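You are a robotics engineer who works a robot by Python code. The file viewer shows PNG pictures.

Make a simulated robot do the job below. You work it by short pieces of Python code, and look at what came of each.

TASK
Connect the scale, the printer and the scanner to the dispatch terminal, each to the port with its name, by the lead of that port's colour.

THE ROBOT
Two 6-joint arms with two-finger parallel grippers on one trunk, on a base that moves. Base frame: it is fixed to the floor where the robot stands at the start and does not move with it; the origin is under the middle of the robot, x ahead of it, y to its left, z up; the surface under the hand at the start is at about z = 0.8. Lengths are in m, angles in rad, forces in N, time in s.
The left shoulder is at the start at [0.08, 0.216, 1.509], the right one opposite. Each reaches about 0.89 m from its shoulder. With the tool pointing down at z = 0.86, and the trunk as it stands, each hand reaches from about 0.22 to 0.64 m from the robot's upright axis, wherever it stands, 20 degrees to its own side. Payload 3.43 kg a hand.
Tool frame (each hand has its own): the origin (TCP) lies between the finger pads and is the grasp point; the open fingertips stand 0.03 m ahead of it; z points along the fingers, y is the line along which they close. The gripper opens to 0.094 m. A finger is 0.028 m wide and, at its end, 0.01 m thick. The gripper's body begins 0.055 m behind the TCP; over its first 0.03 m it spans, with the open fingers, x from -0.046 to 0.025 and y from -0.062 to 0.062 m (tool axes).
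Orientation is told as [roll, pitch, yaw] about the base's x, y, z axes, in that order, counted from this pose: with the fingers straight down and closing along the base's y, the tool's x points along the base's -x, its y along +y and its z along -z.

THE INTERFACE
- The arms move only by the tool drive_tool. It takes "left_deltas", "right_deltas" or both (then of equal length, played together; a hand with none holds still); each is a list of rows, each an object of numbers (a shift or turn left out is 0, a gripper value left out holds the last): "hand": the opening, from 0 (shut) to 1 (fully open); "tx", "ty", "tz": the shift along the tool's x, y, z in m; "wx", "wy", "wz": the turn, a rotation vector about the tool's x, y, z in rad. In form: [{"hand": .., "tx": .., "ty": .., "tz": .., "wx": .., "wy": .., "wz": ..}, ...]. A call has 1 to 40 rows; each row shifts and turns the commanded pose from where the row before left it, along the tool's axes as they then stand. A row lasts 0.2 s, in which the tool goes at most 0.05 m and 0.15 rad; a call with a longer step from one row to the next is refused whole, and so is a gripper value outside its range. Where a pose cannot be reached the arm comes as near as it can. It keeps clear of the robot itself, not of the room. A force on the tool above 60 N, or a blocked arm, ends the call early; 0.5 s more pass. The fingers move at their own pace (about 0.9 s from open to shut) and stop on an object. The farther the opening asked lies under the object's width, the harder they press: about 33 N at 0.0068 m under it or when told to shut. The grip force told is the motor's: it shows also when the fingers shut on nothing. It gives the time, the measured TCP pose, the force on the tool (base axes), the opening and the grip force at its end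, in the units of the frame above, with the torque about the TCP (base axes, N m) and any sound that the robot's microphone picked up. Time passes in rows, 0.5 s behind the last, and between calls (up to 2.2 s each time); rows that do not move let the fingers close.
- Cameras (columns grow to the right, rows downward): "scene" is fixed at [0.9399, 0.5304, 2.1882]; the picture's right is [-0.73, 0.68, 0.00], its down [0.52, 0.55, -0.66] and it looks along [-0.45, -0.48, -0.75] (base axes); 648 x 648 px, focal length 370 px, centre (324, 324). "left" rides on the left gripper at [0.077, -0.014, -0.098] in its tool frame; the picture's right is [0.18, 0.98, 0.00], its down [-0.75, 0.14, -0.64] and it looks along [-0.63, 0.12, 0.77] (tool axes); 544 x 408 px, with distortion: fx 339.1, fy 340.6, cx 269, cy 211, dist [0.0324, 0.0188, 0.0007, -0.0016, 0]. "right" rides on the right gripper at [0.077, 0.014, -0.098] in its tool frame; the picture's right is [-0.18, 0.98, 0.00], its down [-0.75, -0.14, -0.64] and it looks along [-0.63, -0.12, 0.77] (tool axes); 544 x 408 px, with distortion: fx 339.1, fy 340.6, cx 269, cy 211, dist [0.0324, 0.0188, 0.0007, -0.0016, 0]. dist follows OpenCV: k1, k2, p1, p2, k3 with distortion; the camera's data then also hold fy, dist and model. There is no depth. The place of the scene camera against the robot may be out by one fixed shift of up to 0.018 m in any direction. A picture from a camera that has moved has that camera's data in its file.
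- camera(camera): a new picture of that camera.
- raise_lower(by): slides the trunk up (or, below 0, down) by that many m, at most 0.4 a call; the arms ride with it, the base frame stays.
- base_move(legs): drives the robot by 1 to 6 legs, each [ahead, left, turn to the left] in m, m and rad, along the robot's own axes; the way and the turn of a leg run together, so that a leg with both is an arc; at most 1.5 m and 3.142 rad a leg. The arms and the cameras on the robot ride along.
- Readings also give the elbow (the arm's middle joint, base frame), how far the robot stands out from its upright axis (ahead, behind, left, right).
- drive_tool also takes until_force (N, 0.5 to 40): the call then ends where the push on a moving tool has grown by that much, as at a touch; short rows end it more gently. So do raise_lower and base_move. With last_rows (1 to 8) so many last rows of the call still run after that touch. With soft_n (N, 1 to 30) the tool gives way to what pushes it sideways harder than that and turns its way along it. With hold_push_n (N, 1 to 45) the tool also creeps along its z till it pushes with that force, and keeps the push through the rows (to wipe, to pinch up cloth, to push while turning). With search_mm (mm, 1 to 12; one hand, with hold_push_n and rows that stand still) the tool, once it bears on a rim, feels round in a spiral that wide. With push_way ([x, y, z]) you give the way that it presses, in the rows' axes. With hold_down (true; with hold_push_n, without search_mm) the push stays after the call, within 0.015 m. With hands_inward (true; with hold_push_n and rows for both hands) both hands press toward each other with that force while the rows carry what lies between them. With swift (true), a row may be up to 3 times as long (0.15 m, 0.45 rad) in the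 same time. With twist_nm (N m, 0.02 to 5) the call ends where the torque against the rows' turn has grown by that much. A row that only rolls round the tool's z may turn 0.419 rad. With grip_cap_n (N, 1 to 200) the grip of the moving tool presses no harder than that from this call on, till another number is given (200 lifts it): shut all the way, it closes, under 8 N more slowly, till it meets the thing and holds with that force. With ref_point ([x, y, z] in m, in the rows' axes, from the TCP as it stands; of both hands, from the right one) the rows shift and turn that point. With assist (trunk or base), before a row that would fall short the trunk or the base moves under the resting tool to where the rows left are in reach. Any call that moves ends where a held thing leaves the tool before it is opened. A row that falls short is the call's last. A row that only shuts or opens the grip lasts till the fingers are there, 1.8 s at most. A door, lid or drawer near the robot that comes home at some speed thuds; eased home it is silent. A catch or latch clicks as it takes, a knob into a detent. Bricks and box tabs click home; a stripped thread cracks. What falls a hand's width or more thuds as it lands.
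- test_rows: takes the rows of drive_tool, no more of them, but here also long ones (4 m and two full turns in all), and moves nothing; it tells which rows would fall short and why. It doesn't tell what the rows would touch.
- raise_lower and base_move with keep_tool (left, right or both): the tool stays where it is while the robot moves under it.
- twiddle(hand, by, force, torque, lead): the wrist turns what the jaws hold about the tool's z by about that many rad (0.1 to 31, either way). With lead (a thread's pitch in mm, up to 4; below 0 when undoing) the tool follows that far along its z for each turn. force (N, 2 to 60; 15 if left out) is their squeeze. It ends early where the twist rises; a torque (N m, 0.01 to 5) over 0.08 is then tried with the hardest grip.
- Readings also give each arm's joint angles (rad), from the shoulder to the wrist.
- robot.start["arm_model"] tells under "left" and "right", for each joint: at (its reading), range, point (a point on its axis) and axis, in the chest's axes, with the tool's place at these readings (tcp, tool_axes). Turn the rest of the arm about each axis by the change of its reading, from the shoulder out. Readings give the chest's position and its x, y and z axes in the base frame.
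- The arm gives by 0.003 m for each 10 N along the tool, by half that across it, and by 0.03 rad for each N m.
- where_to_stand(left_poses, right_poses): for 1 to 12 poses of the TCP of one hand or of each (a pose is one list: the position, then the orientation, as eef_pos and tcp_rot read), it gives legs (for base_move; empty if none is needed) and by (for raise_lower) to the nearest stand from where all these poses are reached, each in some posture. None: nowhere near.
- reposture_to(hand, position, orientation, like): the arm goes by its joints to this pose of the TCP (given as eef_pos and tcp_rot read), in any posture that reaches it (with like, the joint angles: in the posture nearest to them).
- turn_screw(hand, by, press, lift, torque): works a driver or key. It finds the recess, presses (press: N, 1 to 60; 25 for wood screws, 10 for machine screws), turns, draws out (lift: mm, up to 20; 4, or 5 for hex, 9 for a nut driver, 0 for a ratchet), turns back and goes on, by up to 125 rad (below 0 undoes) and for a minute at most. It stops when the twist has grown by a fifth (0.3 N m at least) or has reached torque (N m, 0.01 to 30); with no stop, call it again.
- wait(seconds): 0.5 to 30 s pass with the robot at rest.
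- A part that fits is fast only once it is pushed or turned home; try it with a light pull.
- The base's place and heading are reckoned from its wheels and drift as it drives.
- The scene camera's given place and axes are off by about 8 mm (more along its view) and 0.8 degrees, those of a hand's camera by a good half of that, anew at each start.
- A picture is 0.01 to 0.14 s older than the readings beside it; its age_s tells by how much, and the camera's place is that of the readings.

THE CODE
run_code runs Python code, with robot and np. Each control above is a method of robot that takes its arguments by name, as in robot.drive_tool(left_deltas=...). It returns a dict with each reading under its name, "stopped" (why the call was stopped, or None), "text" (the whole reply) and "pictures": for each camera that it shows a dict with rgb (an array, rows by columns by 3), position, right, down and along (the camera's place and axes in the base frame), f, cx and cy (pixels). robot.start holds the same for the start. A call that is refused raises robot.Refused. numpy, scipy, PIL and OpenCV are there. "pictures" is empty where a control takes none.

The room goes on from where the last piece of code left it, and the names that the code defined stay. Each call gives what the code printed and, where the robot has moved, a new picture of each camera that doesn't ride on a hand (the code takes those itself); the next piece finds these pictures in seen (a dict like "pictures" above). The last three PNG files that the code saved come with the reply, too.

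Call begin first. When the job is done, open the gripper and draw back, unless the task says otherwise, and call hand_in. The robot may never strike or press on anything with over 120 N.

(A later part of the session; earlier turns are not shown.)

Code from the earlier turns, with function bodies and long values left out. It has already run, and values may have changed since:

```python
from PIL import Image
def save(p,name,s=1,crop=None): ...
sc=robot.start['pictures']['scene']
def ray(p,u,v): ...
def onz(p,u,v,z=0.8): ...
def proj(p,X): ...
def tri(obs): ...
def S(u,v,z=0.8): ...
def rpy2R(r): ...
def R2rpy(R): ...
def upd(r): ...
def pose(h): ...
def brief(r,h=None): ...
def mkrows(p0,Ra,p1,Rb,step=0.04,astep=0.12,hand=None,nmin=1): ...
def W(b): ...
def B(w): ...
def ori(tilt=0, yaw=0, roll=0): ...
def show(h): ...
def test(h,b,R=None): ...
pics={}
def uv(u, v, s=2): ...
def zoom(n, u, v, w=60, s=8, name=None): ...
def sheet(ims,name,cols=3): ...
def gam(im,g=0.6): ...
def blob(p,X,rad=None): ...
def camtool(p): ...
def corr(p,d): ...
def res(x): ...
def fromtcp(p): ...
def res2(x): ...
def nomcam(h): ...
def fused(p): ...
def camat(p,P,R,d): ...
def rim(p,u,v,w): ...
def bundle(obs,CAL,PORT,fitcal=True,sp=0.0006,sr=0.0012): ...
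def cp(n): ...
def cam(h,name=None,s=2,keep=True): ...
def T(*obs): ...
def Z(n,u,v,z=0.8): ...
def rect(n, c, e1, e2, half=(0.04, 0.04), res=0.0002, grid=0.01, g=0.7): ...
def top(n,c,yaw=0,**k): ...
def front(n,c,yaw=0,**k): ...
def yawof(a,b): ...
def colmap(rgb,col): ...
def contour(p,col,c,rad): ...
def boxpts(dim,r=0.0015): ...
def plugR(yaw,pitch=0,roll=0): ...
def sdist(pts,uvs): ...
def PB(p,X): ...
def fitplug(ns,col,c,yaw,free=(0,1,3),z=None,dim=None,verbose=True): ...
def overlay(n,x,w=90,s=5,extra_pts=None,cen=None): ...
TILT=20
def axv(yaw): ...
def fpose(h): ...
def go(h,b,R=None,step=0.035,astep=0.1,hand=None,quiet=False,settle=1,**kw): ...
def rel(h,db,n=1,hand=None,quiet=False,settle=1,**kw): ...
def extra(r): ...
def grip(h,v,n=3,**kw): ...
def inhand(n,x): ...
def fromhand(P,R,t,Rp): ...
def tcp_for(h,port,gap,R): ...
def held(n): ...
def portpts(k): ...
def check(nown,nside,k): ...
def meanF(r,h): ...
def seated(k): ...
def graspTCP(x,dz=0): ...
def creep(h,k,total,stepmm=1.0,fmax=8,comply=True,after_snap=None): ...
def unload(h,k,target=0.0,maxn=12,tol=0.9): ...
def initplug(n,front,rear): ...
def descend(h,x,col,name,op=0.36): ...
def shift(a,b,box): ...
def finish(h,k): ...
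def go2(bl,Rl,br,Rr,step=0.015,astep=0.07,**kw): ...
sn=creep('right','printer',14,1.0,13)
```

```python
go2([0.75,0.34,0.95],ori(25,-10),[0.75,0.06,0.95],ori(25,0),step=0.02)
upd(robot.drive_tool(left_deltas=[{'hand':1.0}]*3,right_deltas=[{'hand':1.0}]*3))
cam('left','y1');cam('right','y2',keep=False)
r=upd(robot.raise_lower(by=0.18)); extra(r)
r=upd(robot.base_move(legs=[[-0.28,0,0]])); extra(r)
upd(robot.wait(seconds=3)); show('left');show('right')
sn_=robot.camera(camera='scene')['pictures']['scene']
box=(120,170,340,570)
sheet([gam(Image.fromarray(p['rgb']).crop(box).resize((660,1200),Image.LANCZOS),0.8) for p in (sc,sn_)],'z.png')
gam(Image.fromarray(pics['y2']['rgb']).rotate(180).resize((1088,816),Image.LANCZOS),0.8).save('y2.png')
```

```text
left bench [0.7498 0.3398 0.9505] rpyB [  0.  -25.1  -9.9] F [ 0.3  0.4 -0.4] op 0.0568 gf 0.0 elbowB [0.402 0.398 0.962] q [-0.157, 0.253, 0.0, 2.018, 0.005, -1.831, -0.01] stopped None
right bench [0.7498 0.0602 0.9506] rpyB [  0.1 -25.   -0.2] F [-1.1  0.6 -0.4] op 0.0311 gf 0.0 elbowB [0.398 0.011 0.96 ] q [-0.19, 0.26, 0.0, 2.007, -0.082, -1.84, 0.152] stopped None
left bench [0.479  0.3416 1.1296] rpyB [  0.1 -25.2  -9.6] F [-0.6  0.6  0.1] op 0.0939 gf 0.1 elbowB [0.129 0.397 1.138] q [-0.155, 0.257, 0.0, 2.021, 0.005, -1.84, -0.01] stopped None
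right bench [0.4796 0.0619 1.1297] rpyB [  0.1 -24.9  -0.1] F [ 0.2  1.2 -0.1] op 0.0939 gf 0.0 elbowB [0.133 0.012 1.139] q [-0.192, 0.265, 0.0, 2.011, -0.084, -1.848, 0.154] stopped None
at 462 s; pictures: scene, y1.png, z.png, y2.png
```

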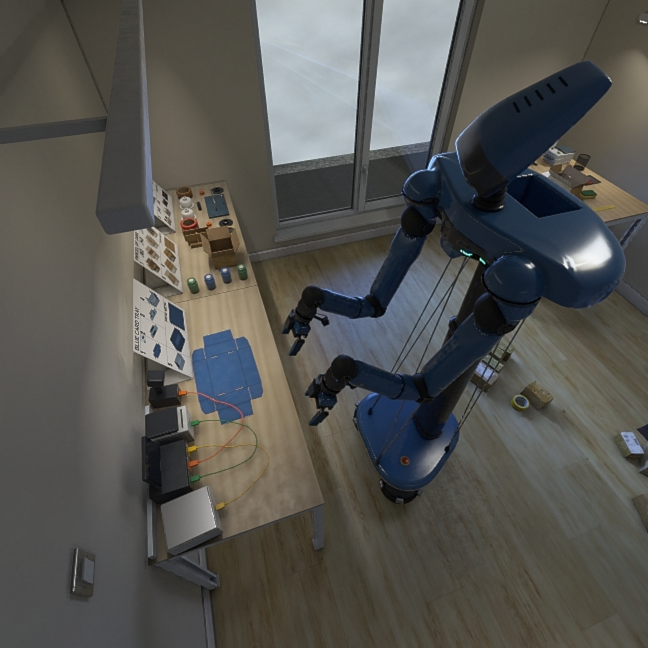

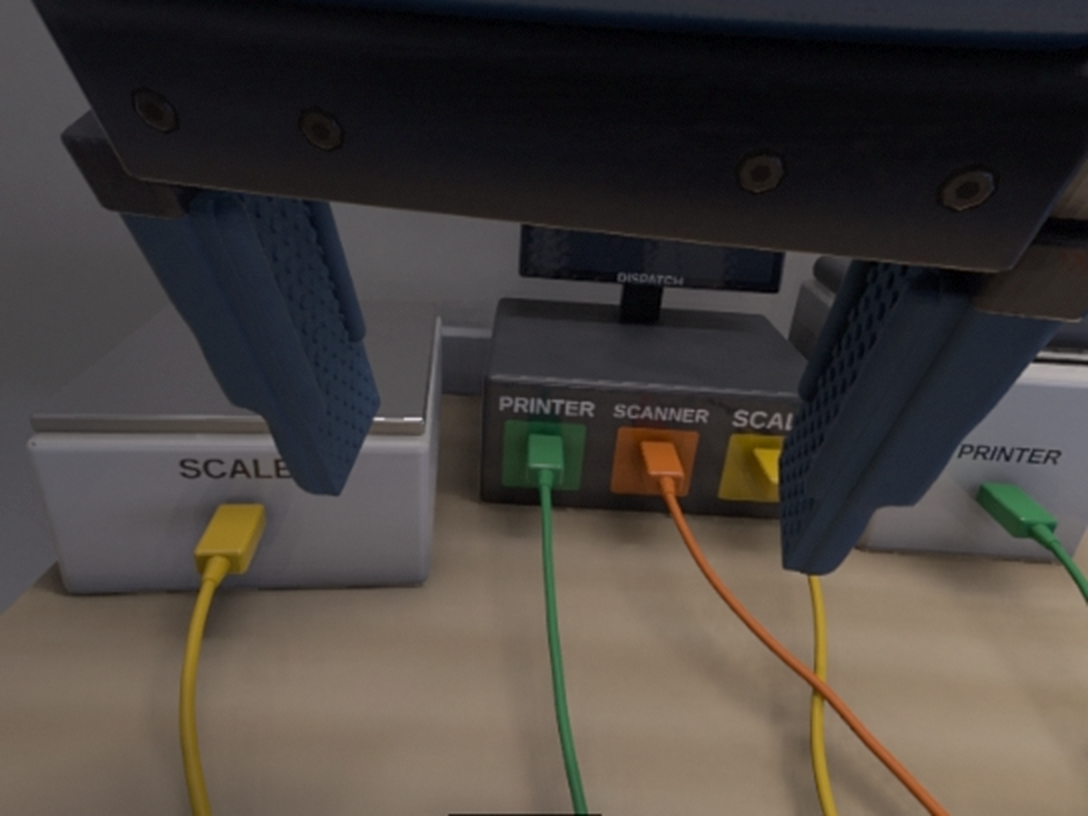

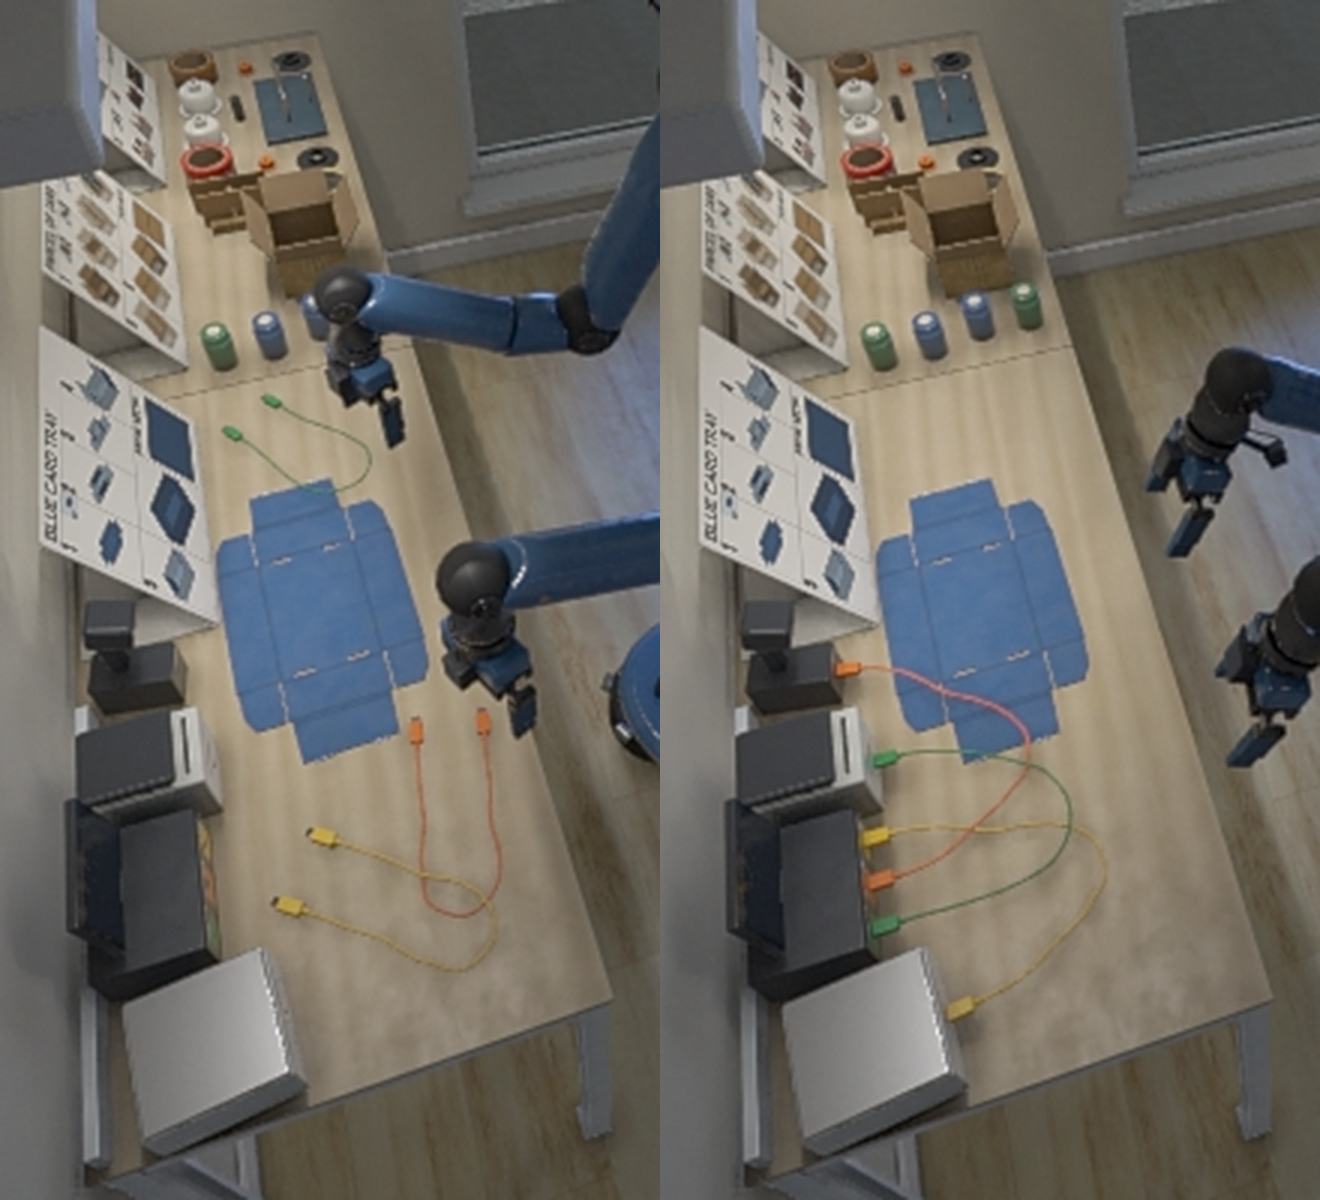

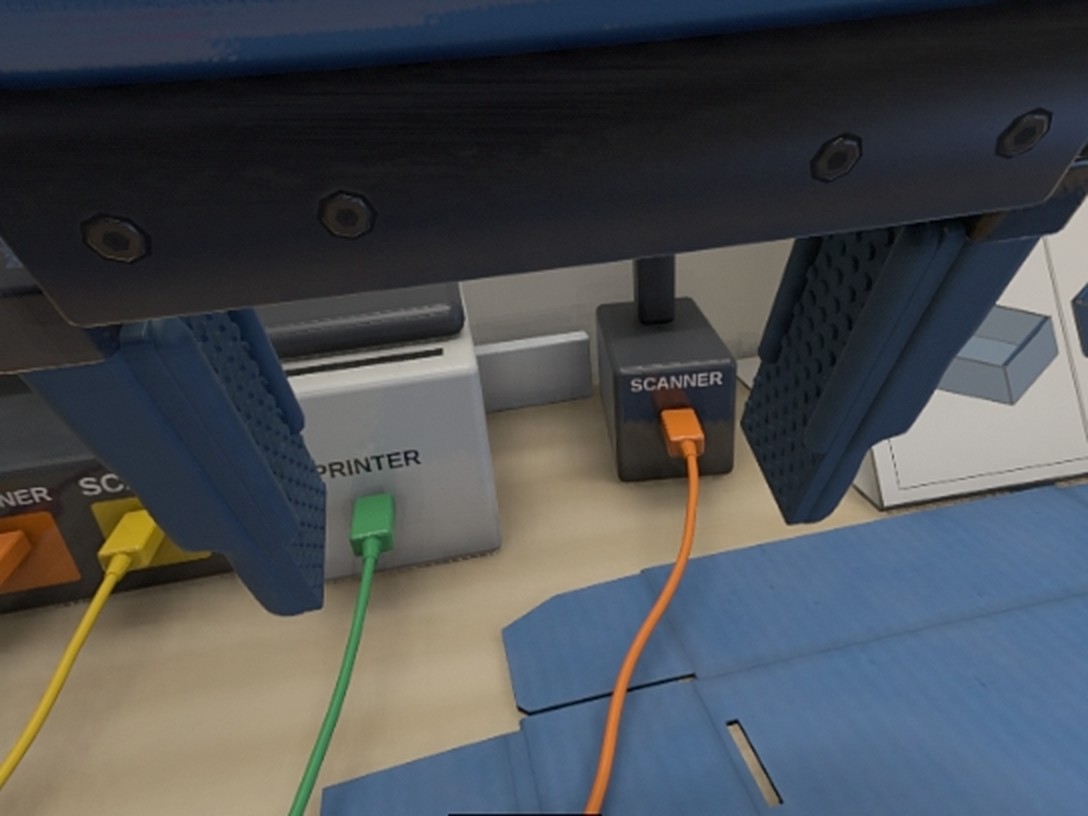

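Request:
hand_in()

```text
Handed in.
```

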